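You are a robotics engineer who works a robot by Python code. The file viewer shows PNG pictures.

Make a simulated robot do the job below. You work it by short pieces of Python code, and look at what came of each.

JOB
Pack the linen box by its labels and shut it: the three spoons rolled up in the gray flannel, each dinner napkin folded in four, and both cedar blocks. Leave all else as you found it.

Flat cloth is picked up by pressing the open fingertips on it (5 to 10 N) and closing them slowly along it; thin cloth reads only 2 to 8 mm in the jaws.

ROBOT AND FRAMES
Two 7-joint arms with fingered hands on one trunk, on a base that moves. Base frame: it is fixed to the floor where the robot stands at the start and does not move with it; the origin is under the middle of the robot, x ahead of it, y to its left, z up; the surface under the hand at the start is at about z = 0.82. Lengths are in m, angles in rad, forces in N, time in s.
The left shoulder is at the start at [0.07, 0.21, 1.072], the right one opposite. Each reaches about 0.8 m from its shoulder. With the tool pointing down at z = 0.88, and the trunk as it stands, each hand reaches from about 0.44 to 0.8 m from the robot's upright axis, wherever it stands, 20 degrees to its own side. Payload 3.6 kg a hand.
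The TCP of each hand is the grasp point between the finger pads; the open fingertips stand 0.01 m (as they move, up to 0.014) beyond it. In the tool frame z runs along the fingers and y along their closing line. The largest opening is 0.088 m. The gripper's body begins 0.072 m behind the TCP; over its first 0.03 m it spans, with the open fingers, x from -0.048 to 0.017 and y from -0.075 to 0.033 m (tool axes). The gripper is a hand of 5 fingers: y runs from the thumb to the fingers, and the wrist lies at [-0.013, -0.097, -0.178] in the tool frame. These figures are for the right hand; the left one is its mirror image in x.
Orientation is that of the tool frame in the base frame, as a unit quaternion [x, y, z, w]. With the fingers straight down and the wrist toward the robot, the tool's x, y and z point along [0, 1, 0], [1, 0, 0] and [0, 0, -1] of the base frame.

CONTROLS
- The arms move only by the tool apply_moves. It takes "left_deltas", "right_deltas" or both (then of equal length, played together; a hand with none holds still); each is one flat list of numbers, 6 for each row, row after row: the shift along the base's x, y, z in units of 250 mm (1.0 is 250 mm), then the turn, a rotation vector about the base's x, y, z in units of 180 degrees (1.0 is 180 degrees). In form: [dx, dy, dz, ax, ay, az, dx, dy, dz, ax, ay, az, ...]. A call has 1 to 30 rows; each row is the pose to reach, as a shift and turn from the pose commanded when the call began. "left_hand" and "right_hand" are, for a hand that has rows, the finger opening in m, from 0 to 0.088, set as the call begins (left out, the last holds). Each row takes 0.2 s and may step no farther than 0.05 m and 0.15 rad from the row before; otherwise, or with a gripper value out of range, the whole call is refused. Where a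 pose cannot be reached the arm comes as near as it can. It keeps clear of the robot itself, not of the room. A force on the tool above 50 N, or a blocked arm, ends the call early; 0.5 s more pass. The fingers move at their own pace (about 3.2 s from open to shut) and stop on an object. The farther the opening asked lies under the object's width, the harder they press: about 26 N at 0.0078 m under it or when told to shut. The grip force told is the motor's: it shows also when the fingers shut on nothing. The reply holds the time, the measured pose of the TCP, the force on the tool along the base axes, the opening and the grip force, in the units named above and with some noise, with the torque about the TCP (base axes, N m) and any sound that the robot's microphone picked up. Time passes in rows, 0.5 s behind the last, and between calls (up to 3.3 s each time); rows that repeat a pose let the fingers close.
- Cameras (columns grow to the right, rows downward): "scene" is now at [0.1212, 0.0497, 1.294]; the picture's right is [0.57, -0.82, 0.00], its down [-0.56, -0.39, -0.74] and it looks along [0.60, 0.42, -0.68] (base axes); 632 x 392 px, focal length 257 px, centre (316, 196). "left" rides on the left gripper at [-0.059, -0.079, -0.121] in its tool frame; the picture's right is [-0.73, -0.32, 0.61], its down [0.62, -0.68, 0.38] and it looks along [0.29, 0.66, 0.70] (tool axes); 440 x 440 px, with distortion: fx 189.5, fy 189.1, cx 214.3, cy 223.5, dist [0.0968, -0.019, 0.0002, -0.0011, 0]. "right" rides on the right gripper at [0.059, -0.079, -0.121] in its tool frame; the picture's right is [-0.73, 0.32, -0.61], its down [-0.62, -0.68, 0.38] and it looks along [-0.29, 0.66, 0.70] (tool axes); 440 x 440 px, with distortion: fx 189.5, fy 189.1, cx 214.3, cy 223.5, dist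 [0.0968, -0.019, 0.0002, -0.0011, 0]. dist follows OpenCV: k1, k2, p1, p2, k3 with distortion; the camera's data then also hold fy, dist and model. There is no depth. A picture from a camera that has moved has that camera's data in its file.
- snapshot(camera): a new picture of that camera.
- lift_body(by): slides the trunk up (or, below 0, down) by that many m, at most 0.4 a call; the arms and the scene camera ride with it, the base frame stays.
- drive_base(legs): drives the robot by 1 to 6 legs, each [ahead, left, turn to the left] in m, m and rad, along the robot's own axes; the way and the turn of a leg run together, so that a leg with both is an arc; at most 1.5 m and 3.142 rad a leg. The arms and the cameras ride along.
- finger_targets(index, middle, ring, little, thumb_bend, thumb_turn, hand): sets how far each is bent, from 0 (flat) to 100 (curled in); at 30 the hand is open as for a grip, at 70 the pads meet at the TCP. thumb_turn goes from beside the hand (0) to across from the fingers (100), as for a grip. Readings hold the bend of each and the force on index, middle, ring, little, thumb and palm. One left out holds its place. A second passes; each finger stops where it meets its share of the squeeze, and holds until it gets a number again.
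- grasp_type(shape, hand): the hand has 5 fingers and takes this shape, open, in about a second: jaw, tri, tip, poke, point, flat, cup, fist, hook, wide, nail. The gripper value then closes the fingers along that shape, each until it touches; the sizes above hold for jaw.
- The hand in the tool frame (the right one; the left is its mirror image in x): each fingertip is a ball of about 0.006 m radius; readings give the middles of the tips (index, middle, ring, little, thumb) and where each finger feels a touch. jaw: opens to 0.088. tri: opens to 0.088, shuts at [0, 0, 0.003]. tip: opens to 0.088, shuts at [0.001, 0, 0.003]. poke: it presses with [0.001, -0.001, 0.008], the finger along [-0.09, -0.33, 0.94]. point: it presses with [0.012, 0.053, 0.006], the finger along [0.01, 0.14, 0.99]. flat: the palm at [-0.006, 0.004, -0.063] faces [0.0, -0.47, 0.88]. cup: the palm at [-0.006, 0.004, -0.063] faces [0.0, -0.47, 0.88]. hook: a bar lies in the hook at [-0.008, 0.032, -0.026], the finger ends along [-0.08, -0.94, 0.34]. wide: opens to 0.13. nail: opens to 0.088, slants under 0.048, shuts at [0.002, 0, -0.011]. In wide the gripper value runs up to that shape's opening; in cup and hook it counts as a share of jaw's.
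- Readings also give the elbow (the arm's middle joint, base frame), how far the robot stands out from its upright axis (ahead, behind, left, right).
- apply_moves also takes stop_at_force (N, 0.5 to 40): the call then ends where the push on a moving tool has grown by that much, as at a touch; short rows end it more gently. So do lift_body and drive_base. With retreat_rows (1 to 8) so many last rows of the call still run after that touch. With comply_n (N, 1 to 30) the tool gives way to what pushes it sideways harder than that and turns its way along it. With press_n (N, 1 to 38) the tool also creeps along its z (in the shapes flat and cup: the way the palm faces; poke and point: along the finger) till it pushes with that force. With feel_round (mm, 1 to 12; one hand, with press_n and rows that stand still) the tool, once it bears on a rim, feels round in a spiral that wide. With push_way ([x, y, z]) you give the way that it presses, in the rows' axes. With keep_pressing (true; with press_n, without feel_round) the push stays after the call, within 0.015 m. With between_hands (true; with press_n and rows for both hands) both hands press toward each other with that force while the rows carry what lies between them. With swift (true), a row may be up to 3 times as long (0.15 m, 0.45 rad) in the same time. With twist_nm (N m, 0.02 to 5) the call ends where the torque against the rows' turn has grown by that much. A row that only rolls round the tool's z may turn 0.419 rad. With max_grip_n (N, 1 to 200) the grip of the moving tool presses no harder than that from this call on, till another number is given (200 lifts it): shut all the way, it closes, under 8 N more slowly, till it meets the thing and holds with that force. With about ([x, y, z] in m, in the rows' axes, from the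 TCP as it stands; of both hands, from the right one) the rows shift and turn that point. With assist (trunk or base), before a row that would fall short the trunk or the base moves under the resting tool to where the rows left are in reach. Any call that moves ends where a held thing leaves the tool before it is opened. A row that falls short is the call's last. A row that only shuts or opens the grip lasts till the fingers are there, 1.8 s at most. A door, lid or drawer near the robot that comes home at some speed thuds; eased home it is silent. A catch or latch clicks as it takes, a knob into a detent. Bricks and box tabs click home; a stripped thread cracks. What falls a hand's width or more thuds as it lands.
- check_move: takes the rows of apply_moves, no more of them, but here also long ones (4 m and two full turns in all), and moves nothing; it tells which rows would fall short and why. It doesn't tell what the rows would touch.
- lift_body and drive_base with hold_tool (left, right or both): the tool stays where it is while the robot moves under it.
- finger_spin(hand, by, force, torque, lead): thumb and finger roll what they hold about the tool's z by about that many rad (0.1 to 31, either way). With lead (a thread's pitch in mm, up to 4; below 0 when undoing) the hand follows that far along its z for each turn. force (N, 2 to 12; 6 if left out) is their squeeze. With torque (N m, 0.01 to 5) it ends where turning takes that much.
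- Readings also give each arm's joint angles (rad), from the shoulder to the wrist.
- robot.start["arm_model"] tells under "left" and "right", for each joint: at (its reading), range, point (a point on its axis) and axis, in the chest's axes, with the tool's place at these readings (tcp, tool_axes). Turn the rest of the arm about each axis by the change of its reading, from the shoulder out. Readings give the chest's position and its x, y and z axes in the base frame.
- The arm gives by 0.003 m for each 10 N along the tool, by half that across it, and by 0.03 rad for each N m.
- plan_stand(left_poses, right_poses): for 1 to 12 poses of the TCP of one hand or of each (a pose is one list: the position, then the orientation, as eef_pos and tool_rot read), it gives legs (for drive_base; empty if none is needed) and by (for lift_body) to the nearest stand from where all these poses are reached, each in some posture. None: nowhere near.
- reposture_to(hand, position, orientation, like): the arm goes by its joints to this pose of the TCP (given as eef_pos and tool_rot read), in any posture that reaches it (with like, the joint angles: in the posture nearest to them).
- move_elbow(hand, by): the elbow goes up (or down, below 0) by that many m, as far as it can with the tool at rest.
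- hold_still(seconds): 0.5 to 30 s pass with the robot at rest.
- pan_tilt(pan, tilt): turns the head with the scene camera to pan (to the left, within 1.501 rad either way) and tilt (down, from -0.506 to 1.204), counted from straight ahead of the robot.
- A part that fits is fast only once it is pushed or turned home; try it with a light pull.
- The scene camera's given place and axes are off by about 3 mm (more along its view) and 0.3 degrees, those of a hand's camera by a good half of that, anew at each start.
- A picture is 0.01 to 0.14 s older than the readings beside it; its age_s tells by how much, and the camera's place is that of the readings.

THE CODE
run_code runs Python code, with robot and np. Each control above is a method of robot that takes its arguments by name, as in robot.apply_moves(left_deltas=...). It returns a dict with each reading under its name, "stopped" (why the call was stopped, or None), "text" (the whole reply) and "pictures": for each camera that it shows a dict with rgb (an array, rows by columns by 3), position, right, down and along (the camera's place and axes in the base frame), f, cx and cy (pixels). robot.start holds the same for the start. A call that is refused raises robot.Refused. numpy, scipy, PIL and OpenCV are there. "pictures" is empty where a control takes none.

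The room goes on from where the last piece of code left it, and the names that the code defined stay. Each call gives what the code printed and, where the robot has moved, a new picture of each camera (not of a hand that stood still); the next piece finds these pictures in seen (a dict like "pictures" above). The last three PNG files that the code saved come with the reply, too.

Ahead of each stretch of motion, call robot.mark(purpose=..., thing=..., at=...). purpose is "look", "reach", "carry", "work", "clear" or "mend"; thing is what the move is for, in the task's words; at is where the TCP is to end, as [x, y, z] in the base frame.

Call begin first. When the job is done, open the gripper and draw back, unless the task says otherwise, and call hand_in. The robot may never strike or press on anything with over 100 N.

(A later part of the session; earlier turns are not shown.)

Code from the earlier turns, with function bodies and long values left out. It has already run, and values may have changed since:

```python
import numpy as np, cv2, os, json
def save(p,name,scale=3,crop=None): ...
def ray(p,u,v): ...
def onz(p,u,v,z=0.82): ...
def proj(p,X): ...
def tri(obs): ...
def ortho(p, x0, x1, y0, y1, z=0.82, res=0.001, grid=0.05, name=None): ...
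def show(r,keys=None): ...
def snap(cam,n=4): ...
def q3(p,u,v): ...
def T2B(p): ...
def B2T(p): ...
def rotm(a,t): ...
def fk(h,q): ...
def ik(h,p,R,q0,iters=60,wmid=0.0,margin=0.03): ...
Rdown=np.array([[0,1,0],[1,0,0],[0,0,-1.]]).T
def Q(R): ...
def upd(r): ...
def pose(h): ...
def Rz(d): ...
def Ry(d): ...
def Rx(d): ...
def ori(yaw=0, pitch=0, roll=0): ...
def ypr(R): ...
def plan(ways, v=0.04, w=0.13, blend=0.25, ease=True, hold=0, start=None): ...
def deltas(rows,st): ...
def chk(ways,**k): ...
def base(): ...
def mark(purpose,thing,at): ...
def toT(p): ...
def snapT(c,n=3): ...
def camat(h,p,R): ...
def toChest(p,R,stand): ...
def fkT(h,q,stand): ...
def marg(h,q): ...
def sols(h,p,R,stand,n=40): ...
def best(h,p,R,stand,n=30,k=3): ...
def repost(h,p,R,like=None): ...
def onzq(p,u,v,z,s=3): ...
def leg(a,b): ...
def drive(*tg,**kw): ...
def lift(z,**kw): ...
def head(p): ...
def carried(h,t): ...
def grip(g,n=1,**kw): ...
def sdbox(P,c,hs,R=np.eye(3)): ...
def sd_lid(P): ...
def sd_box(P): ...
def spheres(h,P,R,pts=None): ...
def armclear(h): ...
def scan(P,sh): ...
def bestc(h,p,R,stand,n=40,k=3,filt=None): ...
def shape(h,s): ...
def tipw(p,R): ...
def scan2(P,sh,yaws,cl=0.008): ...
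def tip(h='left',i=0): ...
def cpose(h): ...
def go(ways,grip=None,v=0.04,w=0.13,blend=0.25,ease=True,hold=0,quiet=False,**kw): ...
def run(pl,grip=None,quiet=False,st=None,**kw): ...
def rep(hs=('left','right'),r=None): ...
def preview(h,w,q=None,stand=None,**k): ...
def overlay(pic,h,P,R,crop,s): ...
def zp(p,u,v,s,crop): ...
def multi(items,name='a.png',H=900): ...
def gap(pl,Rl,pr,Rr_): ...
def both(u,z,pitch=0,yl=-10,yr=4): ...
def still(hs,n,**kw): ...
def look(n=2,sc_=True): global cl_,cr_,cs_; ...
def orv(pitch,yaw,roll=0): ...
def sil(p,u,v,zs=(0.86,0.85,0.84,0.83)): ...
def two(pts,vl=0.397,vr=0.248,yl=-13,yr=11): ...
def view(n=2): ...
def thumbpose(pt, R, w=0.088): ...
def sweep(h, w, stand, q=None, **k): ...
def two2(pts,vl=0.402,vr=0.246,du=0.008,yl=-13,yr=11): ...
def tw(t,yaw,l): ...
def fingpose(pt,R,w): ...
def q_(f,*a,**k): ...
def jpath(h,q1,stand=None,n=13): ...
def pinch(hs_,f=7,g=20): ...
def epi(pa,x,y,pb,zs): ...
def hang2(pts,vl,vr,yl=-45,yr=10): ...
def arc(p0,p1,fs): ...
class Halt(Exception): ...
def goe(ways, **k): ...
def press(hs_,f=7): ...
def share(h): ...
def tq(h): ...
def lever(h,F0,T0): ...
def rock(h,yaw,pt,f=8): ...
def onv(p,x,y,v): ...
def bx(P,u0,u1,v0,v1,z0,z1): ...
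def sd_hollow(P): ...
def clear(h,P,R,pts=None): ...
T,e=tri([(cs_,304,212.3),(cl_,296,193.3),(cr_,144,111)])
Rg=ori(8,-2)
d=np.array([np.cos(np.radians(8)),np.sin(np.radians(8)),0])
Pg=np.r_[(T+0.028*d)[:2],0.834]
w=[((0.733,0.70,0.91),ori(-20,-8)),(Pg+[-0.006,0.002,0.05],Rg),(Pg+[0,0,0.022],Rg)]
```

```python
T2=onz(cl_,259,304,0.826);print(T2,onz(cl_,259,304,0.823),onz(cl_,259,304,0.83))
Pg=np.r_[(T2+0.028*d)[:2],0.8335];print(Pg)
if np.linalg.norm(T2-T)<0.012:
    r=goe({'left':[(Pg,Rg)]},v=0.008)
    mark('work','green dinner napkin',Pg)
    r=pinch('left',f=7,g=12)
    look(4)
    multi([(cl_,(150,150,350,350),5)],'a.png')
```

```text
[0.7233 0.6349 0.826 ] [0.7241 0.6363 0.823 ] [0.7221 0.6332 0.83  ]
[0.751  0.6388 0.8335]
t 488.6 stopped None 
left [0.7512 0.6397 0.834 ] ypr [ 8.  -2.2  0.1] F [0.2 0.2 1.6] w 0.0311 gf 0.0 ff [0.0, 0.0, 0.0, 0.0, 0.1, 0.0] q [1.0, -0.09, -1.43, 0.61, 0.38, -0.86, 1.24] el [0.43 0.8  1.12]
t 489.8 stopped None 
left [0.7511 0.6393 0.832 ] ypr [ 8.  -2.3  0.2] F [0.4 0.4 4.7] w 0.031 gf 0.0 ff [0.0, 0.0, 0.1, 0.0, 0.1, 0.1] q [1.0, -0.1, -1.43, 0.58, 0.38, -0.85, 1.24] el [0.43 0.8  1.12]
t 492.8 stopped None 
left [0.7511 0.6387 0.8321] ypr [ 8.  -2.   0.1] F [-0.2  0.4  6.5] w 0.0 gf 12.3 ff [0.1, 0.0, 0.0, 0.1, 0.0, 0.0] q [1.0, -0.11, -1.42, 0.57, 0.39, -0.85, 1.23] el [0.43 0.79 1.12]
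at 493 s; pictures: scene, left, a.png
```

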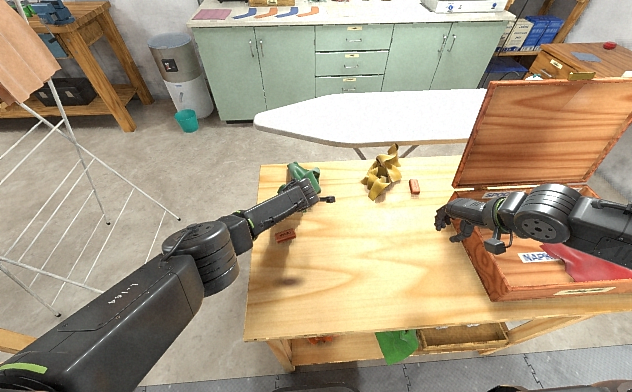

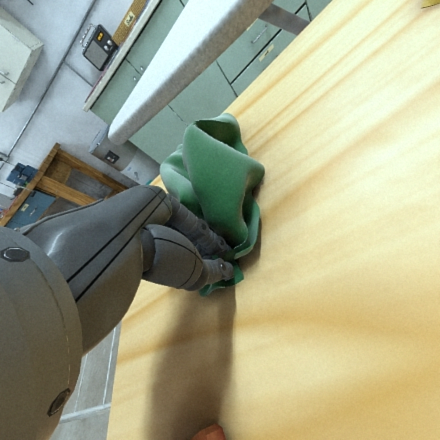

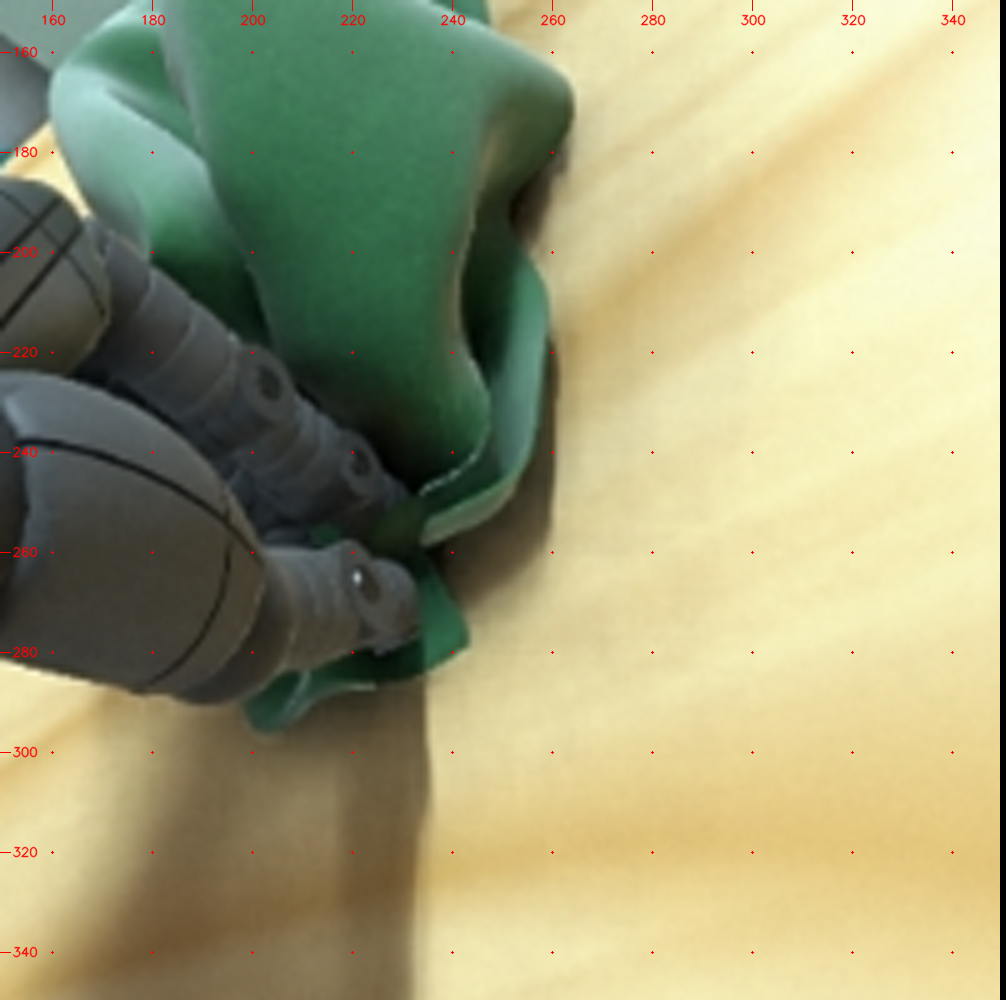

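```python
w=[((0.752,0.639,0.87),Rg),((0.755,0.635,1.02),ori(0,0)),((0.71,0.63,1.17),ori(-15,0)),((0.63,0.64,1.245),ori(-25,0))]
t=chk({'left':w});preview('left',w)
if 'every row' in t:
    mark('carry','green dinner napkin',w[-1][0])
    r=go({'left':w},v=[0.015,0.03,0.03,0.025])
    look(5)
    multi([(cs_,(200,20,440,300),3.2),(cl_,(120,120,360,400),3.2)],'a.png')
```

```text
every row is in reach
left fingertips at the last pose, as now bent (base frame): [[0.553, 0.699, 1.238], [0.558, 0.717, 1.238], [0.56, 0.73, 1.241], [0.566, 0.742, 1.252], [0.546, 0.71, 1.239]]
[(0.371, 2), (0.374, 2), (0.379, 2), (0.383, 2), (0.389, 2), (0.397, 2), (0.409, 2), (0.422, 2), (0.438, 2), (0.445, 10), (0.453, 10), (0.465, 10), (0.472, 10)] [ 1.78  0.43 -1.38  1.7   1.32 -1.38  0.85]
t 497.6 stopped None 
left [0.6305 0.6396 1.2451] ypr [-25.1   0.3   0. ] F [0.7 0.6 0. ] w 0.0 gf 11.5 ff [0.0, 0.0, 0.0, 0.0, 0.0, 0.0] q [1.99, 0.45, -1.64, 1.74, 1.46, -1.2, 0.92] el [0.43 0.96 1.39]
at 499 s; pictures: scene, left, a.png
```

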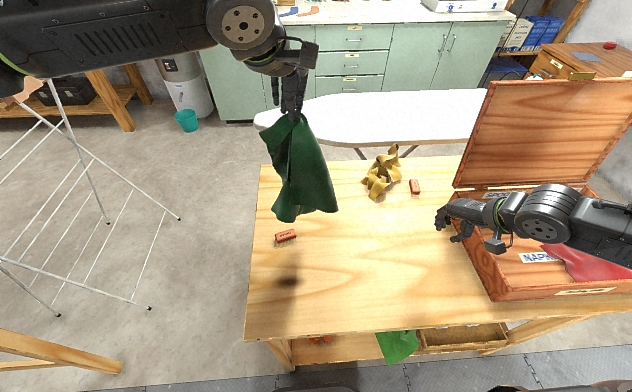

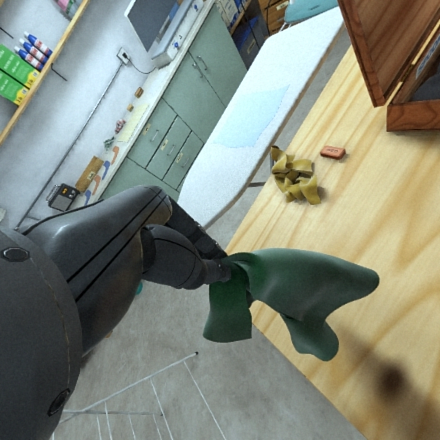

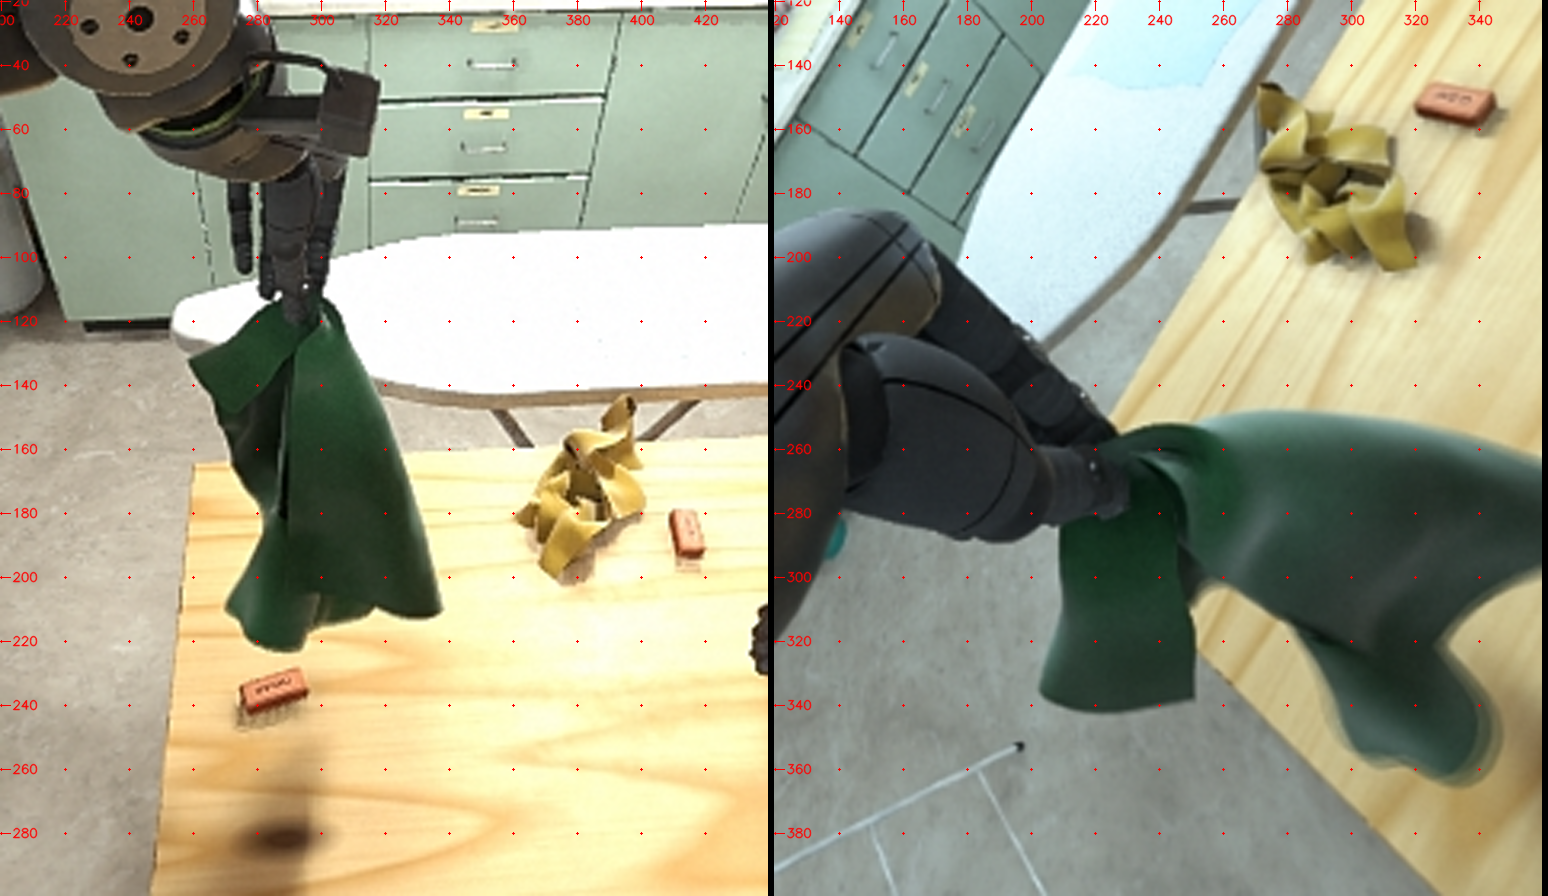

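```python
look(3)
multi([(cs_,(245,95,350,235),6.5),(cl_,(180,225,400,380),4.5)],'a.png')
multi([(cr_,(0,0,440,440),2)],'b.png')
print(tri([(cs_,271,149),(cl_,251,338)]),tri([(cs_,258.5,132),(cl_,203,336)]))
print(tri([(cs_,337,210),(cl_,378,279)]),tri([(cs_,290,222),(cl_,330,360)]))
```

```text
(array([0.6019, 0.6878, 1.1907]), [0.002738123627660749, 0.002738123627660605]) (array([0.6326, 0.7114, 1.2073]), [0.0007936012375357262, 0.000793601237535184])
(array([0.5651, 0.568 , 1.0469]), [0.001644375246511479, 0.0016443752465115902]) (array([0.5663, 0.6802, 1.0167]), [0.010458675769760502, 0.010458675769760216])
at 500 s; pictures: a.png, b.png
```

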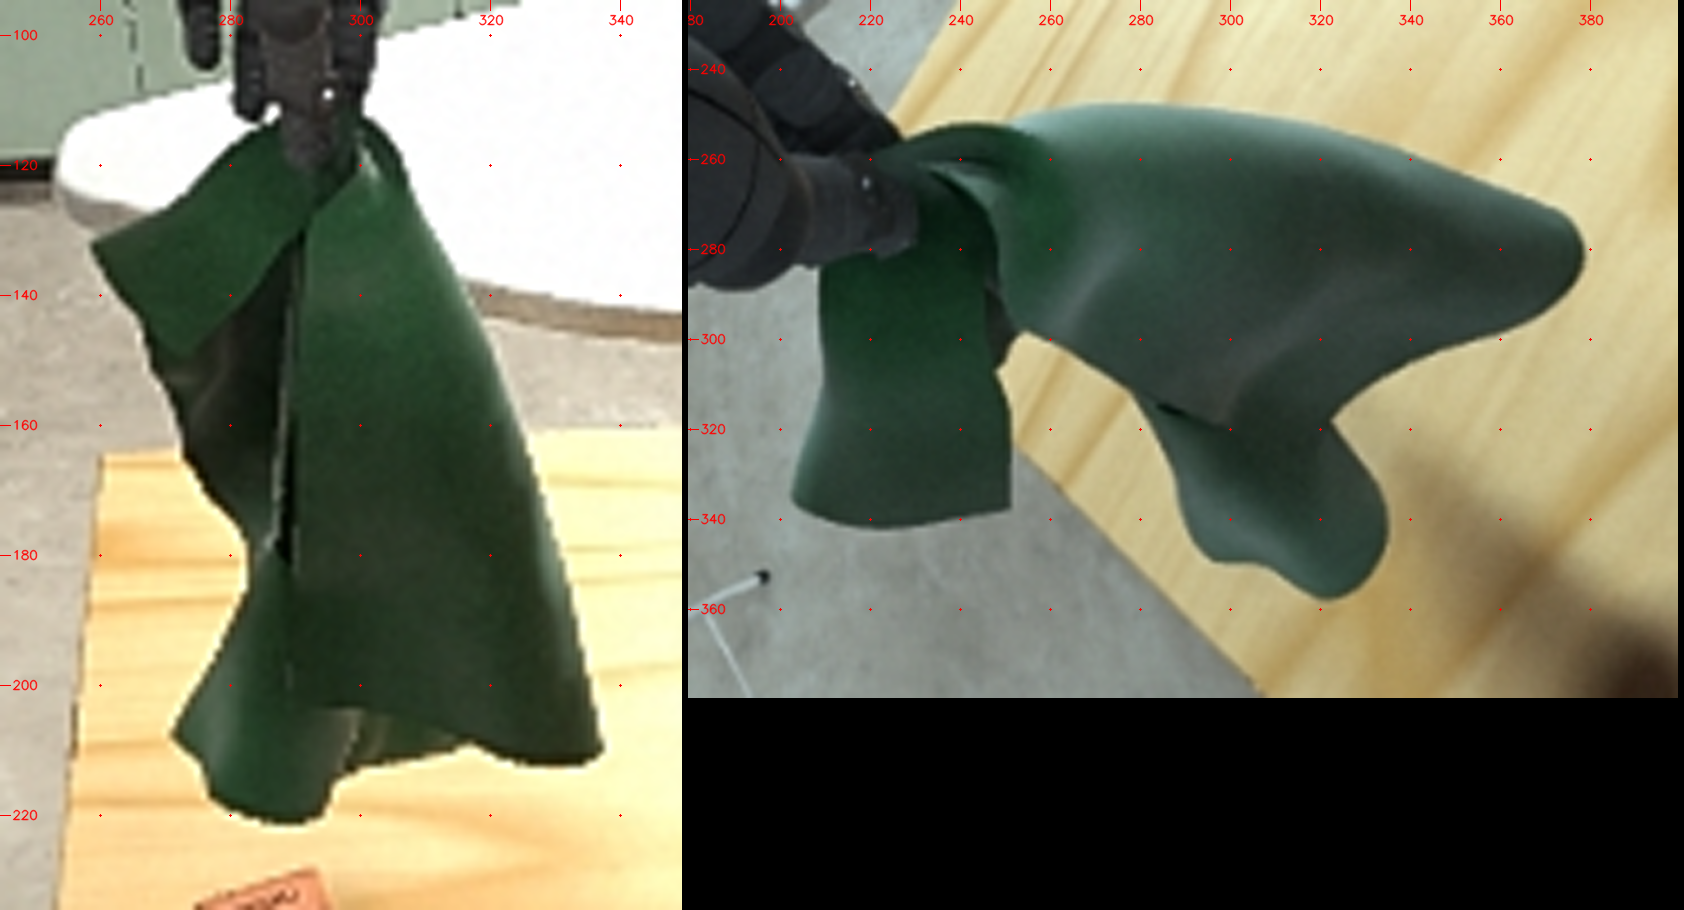

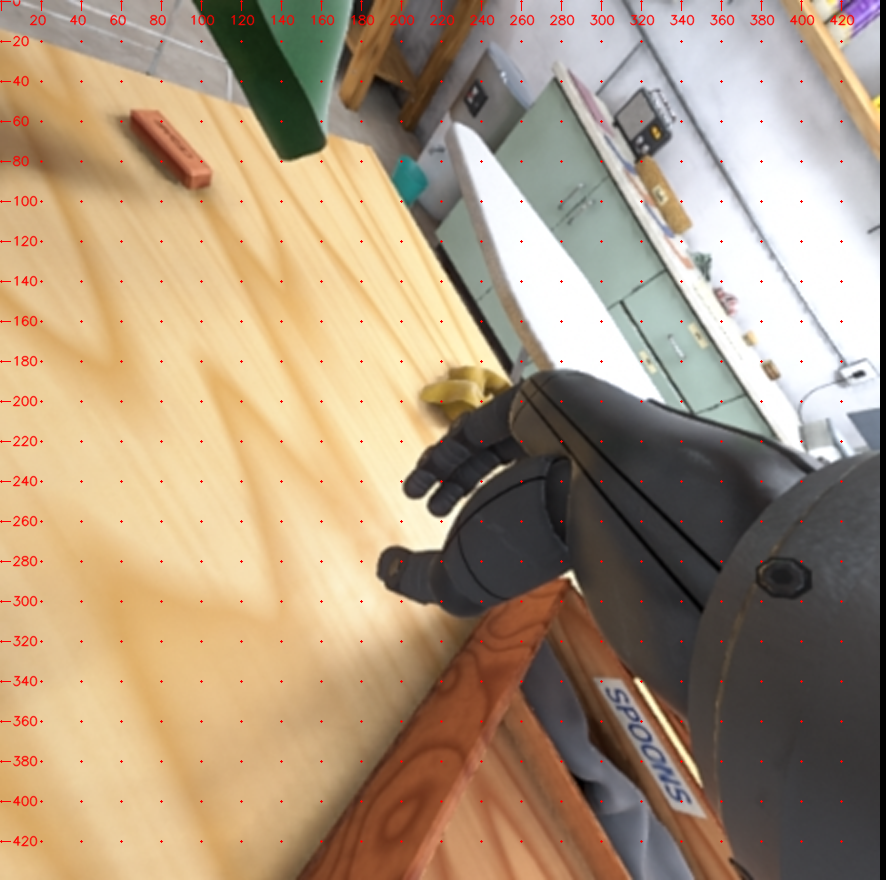

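```python
w=[((0.56,0.44,0.99),ori(-10,0,60))]
t=chk({'right':w});preview('right',w)
if 'every row' in t:
    mark('reach','green dinner napkin',w[-1][0])
    r=goe({'right':w},grip={'right':0.04},v=0.03)
    look(3)
    multi([(cr_,(0,0,440,440),2.3)],'a.png')
```

```text
every row is in reach
right fingertips at the last pose, as now bent (base frame): [[0.524, 0.506, 0.993], [0.524, 0.498, 0.981], [0.523, 0.488, 0.969], [0.523, 0.473, 0.964], [0.489, 0.504, 0.989]]
[(0.165, 12), (0.176, 12), (0.179, 11), (0.18, 11), (0.182, 11), (0.182, 6), (0.181, 6), (0.173, 0), (0.164, 0), (0.157, 0), (0.154, 0)] [ 0.12  1.26 -0.67  2.03  0.96 -0.11  1.31]
t 502.9 stopped None 
right [0.5604 0.4401 0.9902] ypr [-9.5 -0.4 59.8] F [0.6 1.2 2.1] w 0.0392 gf 0.1 ff [0.1, 0.0, 0.1, 0.0, 0.0, 0.0] q [0.07, 1.26, -0.64, 2.04, 0.93, -0.09, 1.32] el [0.21 0.15 1.17]
at 503 s; pictures: scene, right, a.png
```

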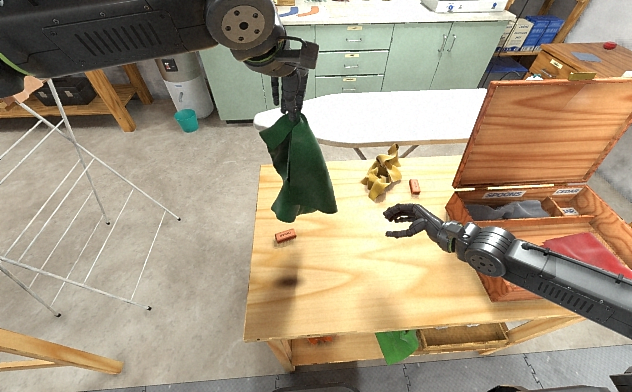

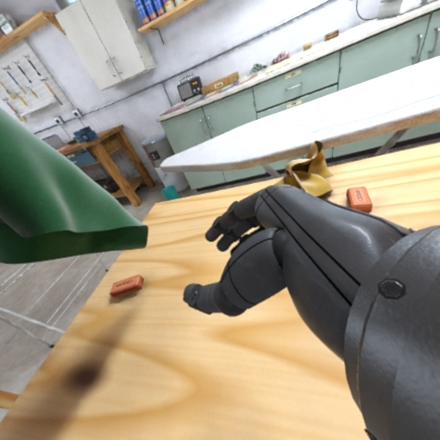

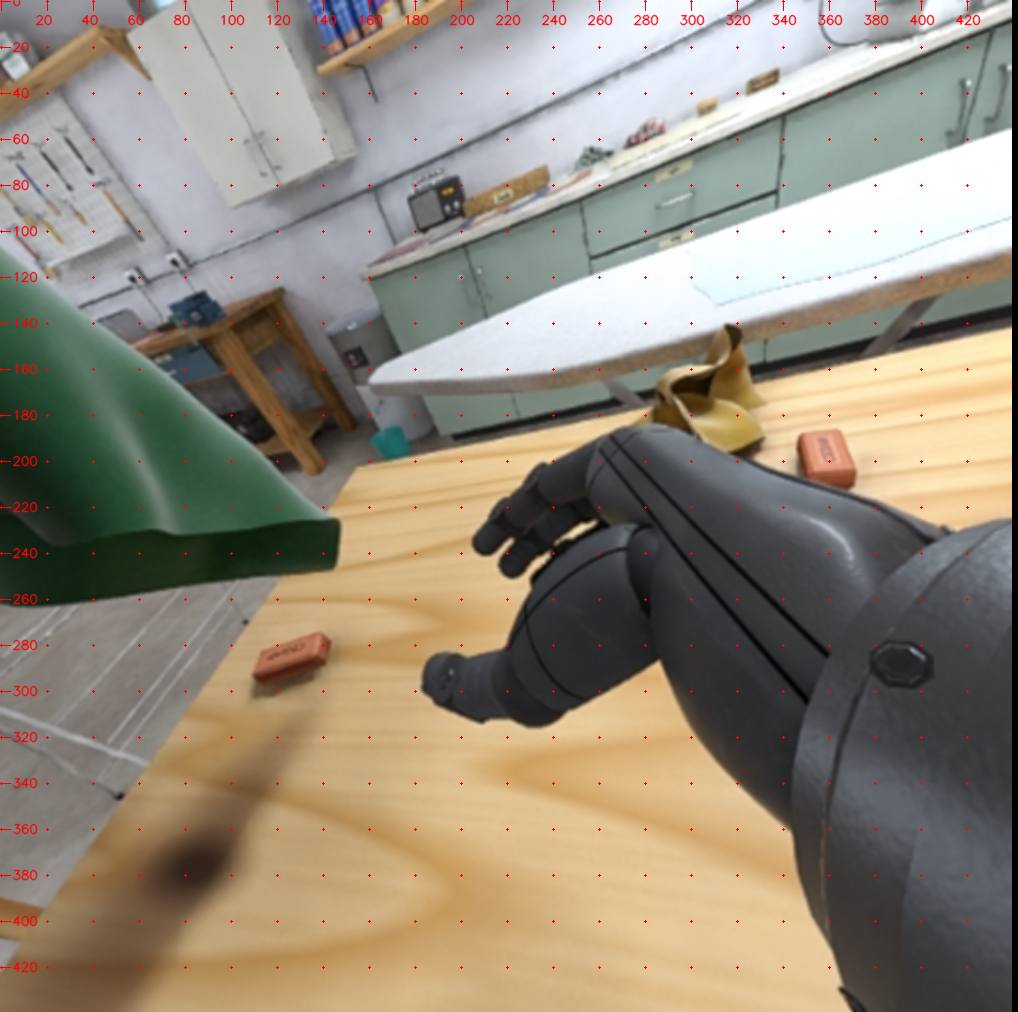

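```python
def vcam(pic,h,p,R):
    p0,R0=pose(h);D=R@R0.T;o=dict(pic)
    o['position']=np.array(p)+D@(pic['position']-p0)
    for k in ('right','down','along'): o[k]=D@pic[k]
    return o
cprev=vcam(cr_,'right',(0.5223,0.3218,1.0002),ori(25.1,-0.1,-0.1))
print(tri([(cprev,143,79),(cr_,146,246)]),tri([(cprev,162,74),(cr_,147,226)]))
for P in [(0.565,0.568,1.047)]: print(proj(cr_,np.array([P])))
C=tri([(cprev,143,79),(cr_,146,246)])[0];print(proj(cs_,C[None]),proj(cl_,C[None]))
print('B',tri([(cs_,289,203),(cl_,298,320)]))
print('lobe2',tri([(cs_,271,208),(cl_,296,348)]),tri([(cs_,288,221),(cl_,323,357)]))
multi([(cs_,(255,160,350,235),9),(cr_,(0,150,170,290),5)],'a.png')
```

```text
(array([0.6127, 0.5451, 0.9655]), [0.00011808994641304841, 0.00011808994641276275]) (array([0.6504, 0.5604, 0.9678]), [0.0012051211715439656, 0.001205121171544128])
[[ 42.5811 227.3614]]
[[341.0665 214.1153]] [[351.5777 259.3855]]
B (array([0.6221, 0.6745, 1.011 ]), [0.0019660871450056143, 0.0019660871450056117])
lobe2 (array([0.6075, 0.7128, 1.0128]), [0.0017953989980848799, 0.0017953989980844982]) (array([0.5745, 0.6851, 1.0094]), [0.010178382850160365, 0.010178382850160312])
at 503 s; pictures: a.png
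```

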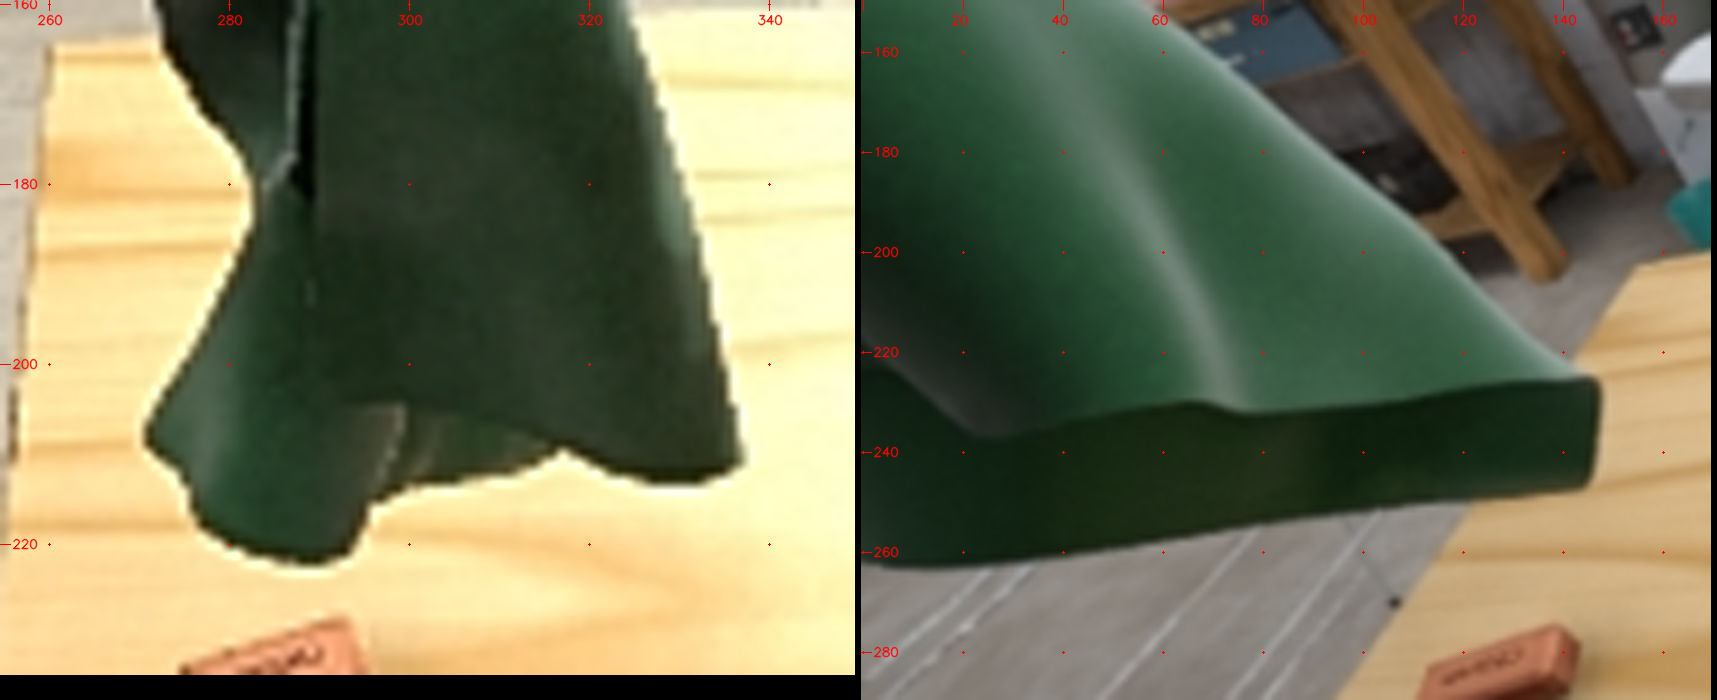

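```python
for px,py in [(146,246),(147,226),(25,236),(5,262)]:
    print((px,py))
    for z in (1.05,1.0,0.97,0.94,0.91,0.88):
        P=onz(cr_,px,py,z);print('   ',P.round(3),proj(cs_,P[None]).round(0),proj(cl_,P[None]).round(0),proj(cprev,P[None]).round(0),round(np.linalg.norm(P-pose('left')[0]),3))
```

```text
(146, 246)
    [0.525 0.444 1.05 ] [[399. 221.]] [[494. 198.]] [[155.  71.]] 0.296
    [0.577 0.504 1.   ] [[362. 217.]] [[394. 241.]] [[146.  77.]] 0.285
    [0.608 0.54  0.97 ] [[344. 214.]] [[356. 257.]] [[143.  79.]] 0.293
    [0.639 0.576 0.94 ] [[328. 212.]] [[328. 270.]] [[141.  80.]] 0.311
    [0.67  0.612 0.91 ] [[313. 211.]] [[307. 279.]] [[140.  81.]] 0.338
    [0.702 0.648 0.88 ] [[301. 209.]] [[290. 287.]] [[139.  81.]] 0.372
(147, 226)
    [0.54  0.451 1.05 ] [[393. 215.]] [[466. 200.]] [[168.  66.]] 0.285
    [0.608 0.519 1.   ] [[353. 207.]] [[362. 241.]] [[163.  70.]] 0.274
    [0.648 0.559 0.97 ] [[334. 202.]] [[325. 256.]] [[161.  72.]] 0.287
    [0.688 0.6   0.94 ] [[317. 199.]] [[298. 266.]] [[160.  73.]] 0.313
    [0.728 0.64  0.91 ] [[303. 196.]] [[277. 275.]] [[159.  73.]] 0.349
    [0.769 0.681 0.88 ] [[290. 193.]] [[260. 282.]] [[159.  74.]] 0.392
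(25, 236)
    [0.552 0.567 1.05 ] [[338. 214.]] [[394. 283.]] [[ 90. -83.]] 0.222
    [0.63  0.745 1.   ] [[260. 205.]] [[275. 354.]] [[  71. -104.]] 0.266
    [0.677 0.851 0.97 ] [[222. 200.]] [[232. 382.]] [[  65. -110.]] 0.35
    [0.724 0.957 0.94 ] [[189. 196.]] [[199. 404.]] [[  62. -114.]] 0.45
    [0.771 1.064 0.91 ] [[160. 193.]] [[173. 423.]] [[  59. -117.]] 0.558
    [0.817 1.17  0.88 ] [[135. 190.]] [[152. 438.]] [[  57. -119.]] 0.671
(5, 262)
    [0.526 0.55  1.05 ] [[347. 224.]] [[436. 284.]] [[ 60. -90.]] 0.238
    [0.58  0.711 1.   ] [[273. 221.]] [[317. 365.]] [[  32. -113.]] 0.26
    [0.612 0.808 0.97 ] [[235. 220.]] [[273. 398.]] [[  25. -119.]] 0.323
    [0.644 0.905 0.94 ] [[202. 218.]] [[238. 425.]] [[  20. -123.]] 0.404
    [0.676 1.001 0.91 ] [[173. 217.]] [[210. 447.]] [[  16. -126.]] 0.495
    [0.708 1.098 0.88 ] [[146. 216.]] [[187. 465.]] [[  13. -127.]] 0.591
at 503 s; pictures: none, as the robot has not moved
```

```python
cr0=cr_
w=[((0.655,0.515,0.91),ori(-15,0,66))]
t=chk({'right':w});preview('right',w)
if 'every row' in t:
    mark('reach','green dinner napkin',w[-1][0])
    r=goe({'right':w},v=0.025)
    look(3)
    multi([(cr_,(0,100,260,360),3.8)],'a.png')
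```

```text
every row is in reach
right fingertips at the last pose, as now bent (base frame): [[0.619, 0.588, 0.913], [0.618, 0.581, 0.9], [0.616, 0.572, 0.888], [0.616, 0.558, 0.881], [0.566, 0.592, 0.909]]
[(0.151, 0), (0.142, 19), (0.133, 18), (0.13, 18), (0.129, 17)] [ 0.38  0.76 -0.87  1.56  0.91 -0.07  1.2 ]
t 505.6 stopped None 
right [0.6553 0.5148 0.9102] ypr [-15.4   0.4  65.8] F [0.8 1.5 2.4] w 0.0392 gf 0.1 ff [0.0, 0.0, 0.1, 0.1, 0.0, 0.0] q [0.35, 0.76, -0.85, 1.57, 0.9, -0.07, 1.19] el [0.28 0.24 1.06]
at 506 s; pictures: scene, right, a.png
```

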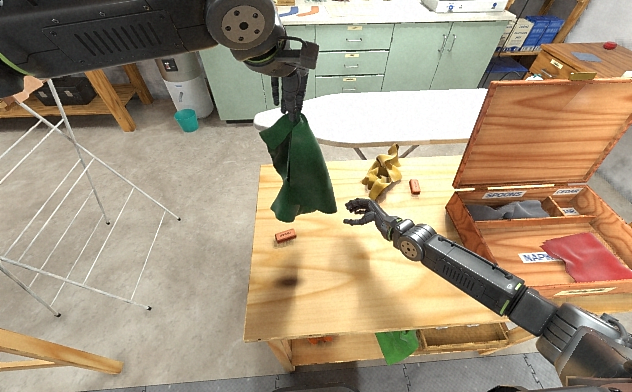

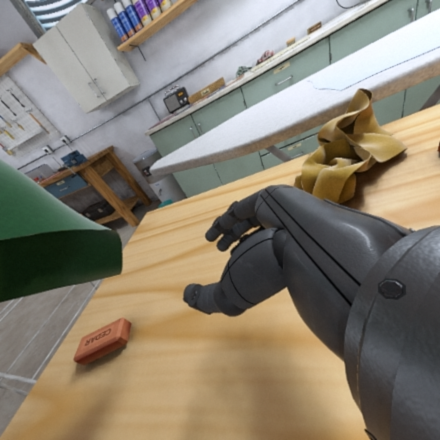

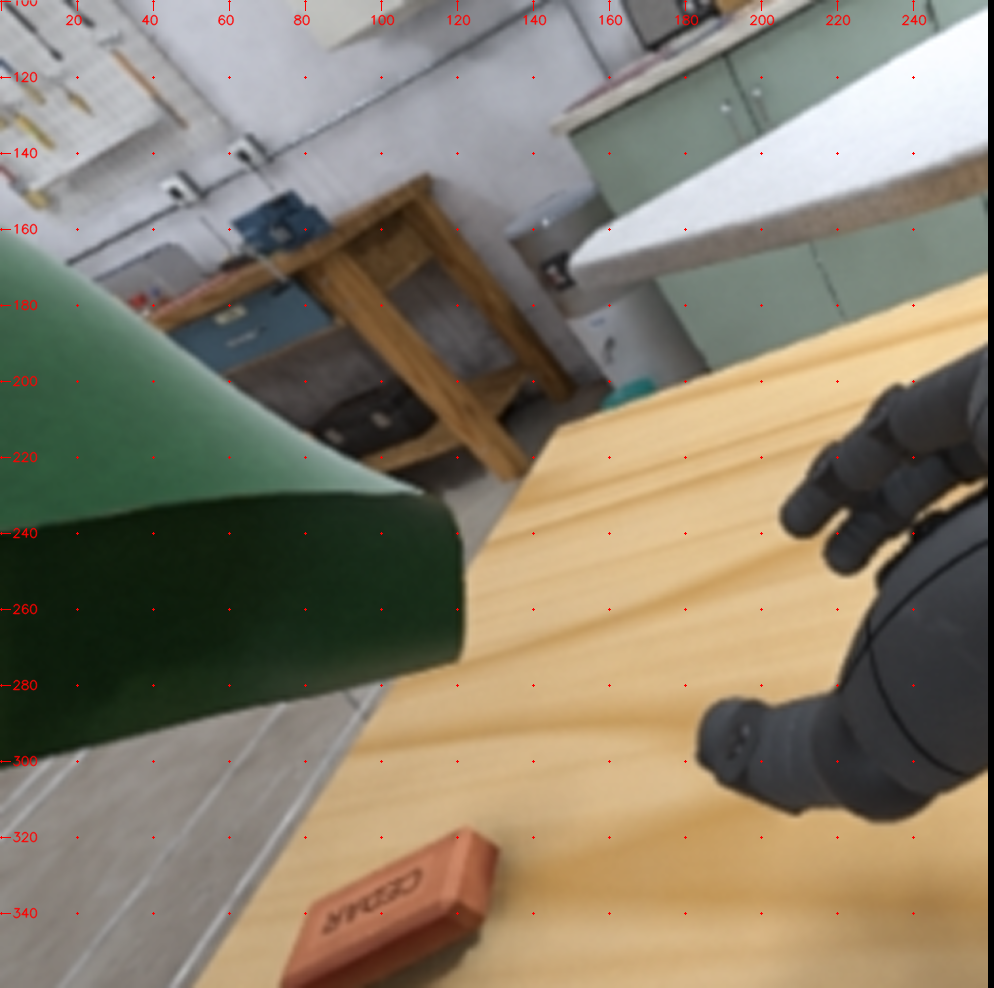

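```python
C,e=tri([(cr0,146,246.5),(cr_,121,273.5),(cprev,142,79.5)]);print('C',C,e,proj(cs_,C[None]),np.linalg.norm(C-pose('left')[0]))
print('bend',tri([(cr0,147,226),(cr_,117,232)]))
# edge CD: points on the edge in this picture against the edge line in the earlier one
def edgepts(pa,pts,pb,line):
    line=np.array(line,float);out=[]
    for x,y in pts:
        o,dv=pa['position'],None
        zs=np.linspace(0.05,0.5,900);P=np.array([onz(pa,x,y,pa['position'][2]-0.01)]);dv=(P[0]-o)/np.linalg.norm(P[0]-o)
        if dv@pa['along']<0: dv=-dv
        X=o+zs[:,None]*dv;uv=proj(pb,X)
        D=np.full(len(X),1e9)
        for a,b in zip(line[:-1],line[1:]):
            t=np.clip(((uv-a)@(b-a))/((b-a)@(b-a)),0,1);D=np.minimum(D,np.linalg.norm(uv-(a+t[:,None]*(b-a)),axis=1))
        i=D.argmin();out.append(X[i]);print('  ',(x,y),X[i].round(3),round(D[i],1))
    return out
edgepts(cr_,[(100,278),(60,287),(20,297)],cs_,[(317,209),(308,211.5),(299,213),(295,216),(293,221),(286,222)])
edgepts(cr_,[(122,255),(120,238),(105,229),(60,231),(10,237)],cr0,[(146,246),(147,226),(130,226),(100,230),(75,232),(65,229),(25,236)])
```

```text
C [0.6482 0.5859 0.9308] [0.0006629706450269829, 0.0023022721520499947, 0.002420341369012269] [[323.5373 212.0899]] 0.31902253170734635
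bend (array([0.6684, 0.5796, 0.9549]), [0.00018703705374387361, 0.00018703705374384445])
   (100, 278) [0.665 0.638 0.913] 0.0
   (60, 287) [0.648 0.654 0.931] 0.0
   (20, 297) [0.631 0.66  0.947] 0.0
   (122, 255) [0.672 0.6   0.928] 0.0
   (120, 238) [0.72  0.642 0.918] 0.0
   (105, 229) [0.64  0.552 0.975] 0.0
   (60, 231) [0.632 0.567 0.986] 0.0
   (10, 237) [0.617 0.57  0.997] 0.0
at 506 s; pictures: none, as the robot has not moved
```

```python
epi(cr_,121,273.5,[cs_,cr0,cprev,cl_],[0.95,0.94,0.93,0.92,0.91,0.90,0.89,0.88])
look(4)
multi([(cs_,(280,185,350,230),14),(cl_,(240,235,390,370),5)],'a.png')
```

```text
z 0.95 [0.625 0.552 0.95 ] [array([337.3, 214.1]), array([151.7, 247.3]), array([144.1,  86.6]), array([342.7, 261.4])]
 z 0.94 [0.635 0.568 0.94 ] [array([330.8, 213.4]), array([149.4, 247.4]), array([142.1,  84.4]), array([332.9, 266.9])]
 z 0.93 [0.646 0.583 0.93 ] [array([324.5, 212.9]), array([147.4, 247.5]), array([140.3,  82.4]), array([324. , 271.9])]
 z 0.92 [0.656 0.599 0.92 ] [array([318.5, 212.3]), array([145.6, 247.6]), array([138.6,  80.6]), array([315.8, 276.5])]
 z 0.91 [0.667 0.614 0.91 ] [array([312.7, 211.8]), array([144. , 247.7]), array([137.2,  78.9]), array([308.2, 280.8])]
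 z 0.9 [0.677 0.63  0.9  ] [array([307.1, 211.2]), array([142.6, 247.7]), array([135.8,  77.4]), array([301.2, 284.9])]
 z 0.89 [0.688 0.645 0.89 ] [array([301.8, 210.7]), array([141.3, 247.8]), array([134.5,  76. ]), array([294.6, 288.6])]
 z 0.88 [0.698 0.661 0.88 ] [array([296.6, 210.3]), array([140.2, 247.9]), array([133.4,  74.7]), array([288.5, 292.2])]
at 506 s; pictures: a.png
```

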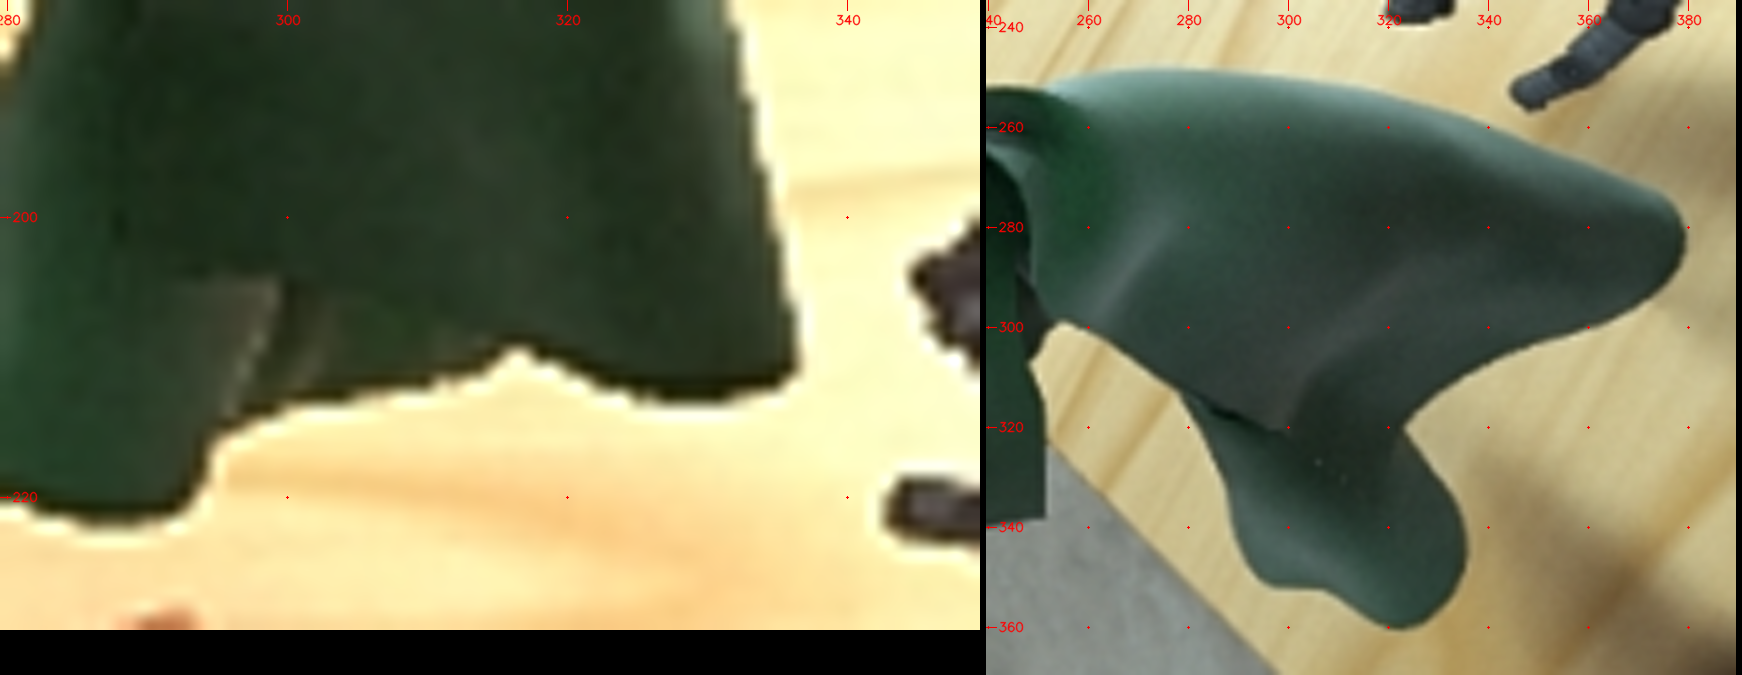

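```python
def dirn(pic,x,y):
    r_=ray(pic,x,y);r_=r_[1] if isinstance(r_,tuple) else r_
    return r_/np.linalg.norm(r_)
def line3(pa,a0,a1,pb,b0,b1):
    na=np.cross(dirn(pa,*a0),dirn(pa,*a1));nb=np.cross(dirn(pb,*b0),dirn(pb,*b1));dd=np.cross(na,nb);s=np.linalg.norm(dd)/np.linalg.norm(na)/np.linalg.norm(nb);dd/=np.linalg.norm(dd)
    if dd@(dirn(pa,*a1)-dirn(pa,*a0))<0: dd=-dd
    return dd,s
C,e=tri([(cs_,313.5,211.3),(cr_,121,273.5)]);print(C,e)
eD,s1=line3(cr_,(121,273.5),(70,284.5),cs_,(313.5,211.3),(302,213));eB,s2=line3(cr_,(121,273.5),(122,250),cs_,(313.5,211.3),(316.5,208.8))
print(eD.round(2),s1,eB.round(2),s2,np.degrees(np.arccos(eD@eB)))
n=np.cross(eD,eB);n/=np.linalg.norm(n);print(n.round(2))
```

```text
[0.6662 0.6121 0.9117] [0.000756967403633733, 0.0007569674036335649]
[-0.45  0.74  0.5 ] 0.17925294421966773 [ 0.06 -0.66  0.75] 0.902250440746431 98.24395072598593
[0.89 0.37 0.25]
at 506 s; pictures: none, as the robot has not moved
```

```python
dg=(eD+eB)/np.linalg.norm(eD+eB);Pc=C+0.021*dg;print(dg.round(2),Pc)
for y,pt,ro in [(15,-8,92),(10,-5,95),(20,-10,90)]:
    Rr=Rz(y)@Ry(pt)@Rx(ro)@Rdown;print((y,pt,ro),'y',Rr[:,1].round(2),'z',Rr[:,2].round(2),'x',Rr[:,0].round(2))
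    w=[(Pc-0.055*Rr[:,2]+[0,0,-0.004],Rr),(Pc,Rr)]
    preview('right',w,v=0.02)
    Cs,rad=spheres('right',Pc,Rr);print((Cs[:,2]-rad).min().round(3))
```

```text
[-0.3   0.06  0.95] [0.6599 0.6135 0.9317]
(15, -8, 92) y [0.96 0.26 0.14] z [-0.26  0.96  0.03] x [-0.13 -0.07  0.99]
[(0.131, 17), (0.134, 18), (0.131, 19), (0.13, 19), (0.131, 0), (0.134, 0), (0.145, 0), (0.162, 0), (0.178, 19), (0.184, 19)] [ 0.95  0.34 -1.86  0.65  0.68  1.11  2.08]
0.845
(10, -5, 95) y [0.98 0.17 0.09] z [-0.18  0.98  0.09] x [-0.07 -0.1   0.99]
[(0.13, 17), (0.133, 18), (0.131, 19), (0.129, 19), (0.131, 19), (0.139, 19), (0.151, 19), (0.163, 19), (0.174, 18), (0.179, 18)] [ 0.92  0.4  -1.8   0.79  0.74  1.01  2.04]
0.84
(20, -10, 90) y [0.93 0.34 0.17] z [-0.34  0.94 -0.  ] x [-0.16 -0.06  0.98]
[(0.131, 17), (0.135, 19), (0.132, 19), (0.129, 0), (0.128, 0), (0.13, 0), ('X', 0.011), ('X', 0.004), (0.176, 0), (0.185, 0)] [ 0.95  0.24 -1.87  0.43  0.59  1.26  2.17]
0.847
at 506 s; pictures: none, as the robot has not moved
```

```python
Rr=Rz(12)@Ry(-6)@Rx(92)@Rdown
w=[(Pc-0.06*Rr[:,2]+[0,0,-0.006],Rr),(Pc,Rr)]
t=chk({'right':w})
if 'every row' in t:
    mark('reach','green dinner napkin',Pc)
    r=goe({'right':w},v=[0.025,0.015],w=0.11)
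    look(3)
    multi([(cr_,(80,160,280,360),4.5),(cs_,(270,170,380,250),8)],'a.png')
```

```text
every row is in reach
right fingertips at the last pose, as now bent (base frame): [[0.609, 0.696, 0.939], [0.61, 0.696, 0.925], [0.613, 0.694, 0.91], [0.619, 0.686, 0.898], [0.56, 0.678, 0.929]]
t 508.5 stopped None 
right [0.6599 0.6137 0.9317] ypr [ 125.2 -113.1   83.7] F [0.4 1.6 2.2] w 0.0392 gf 0.1 ff [0.0, 0.0, 0.1, 0.0, 0.1, 0.0] q [0.91, 0.42, -1.74, 0.82, 0.63, 0.99, 2.05] el [0.4  0.34 1.1 ]
at 509 s; pictures: scene, right, a.png
```

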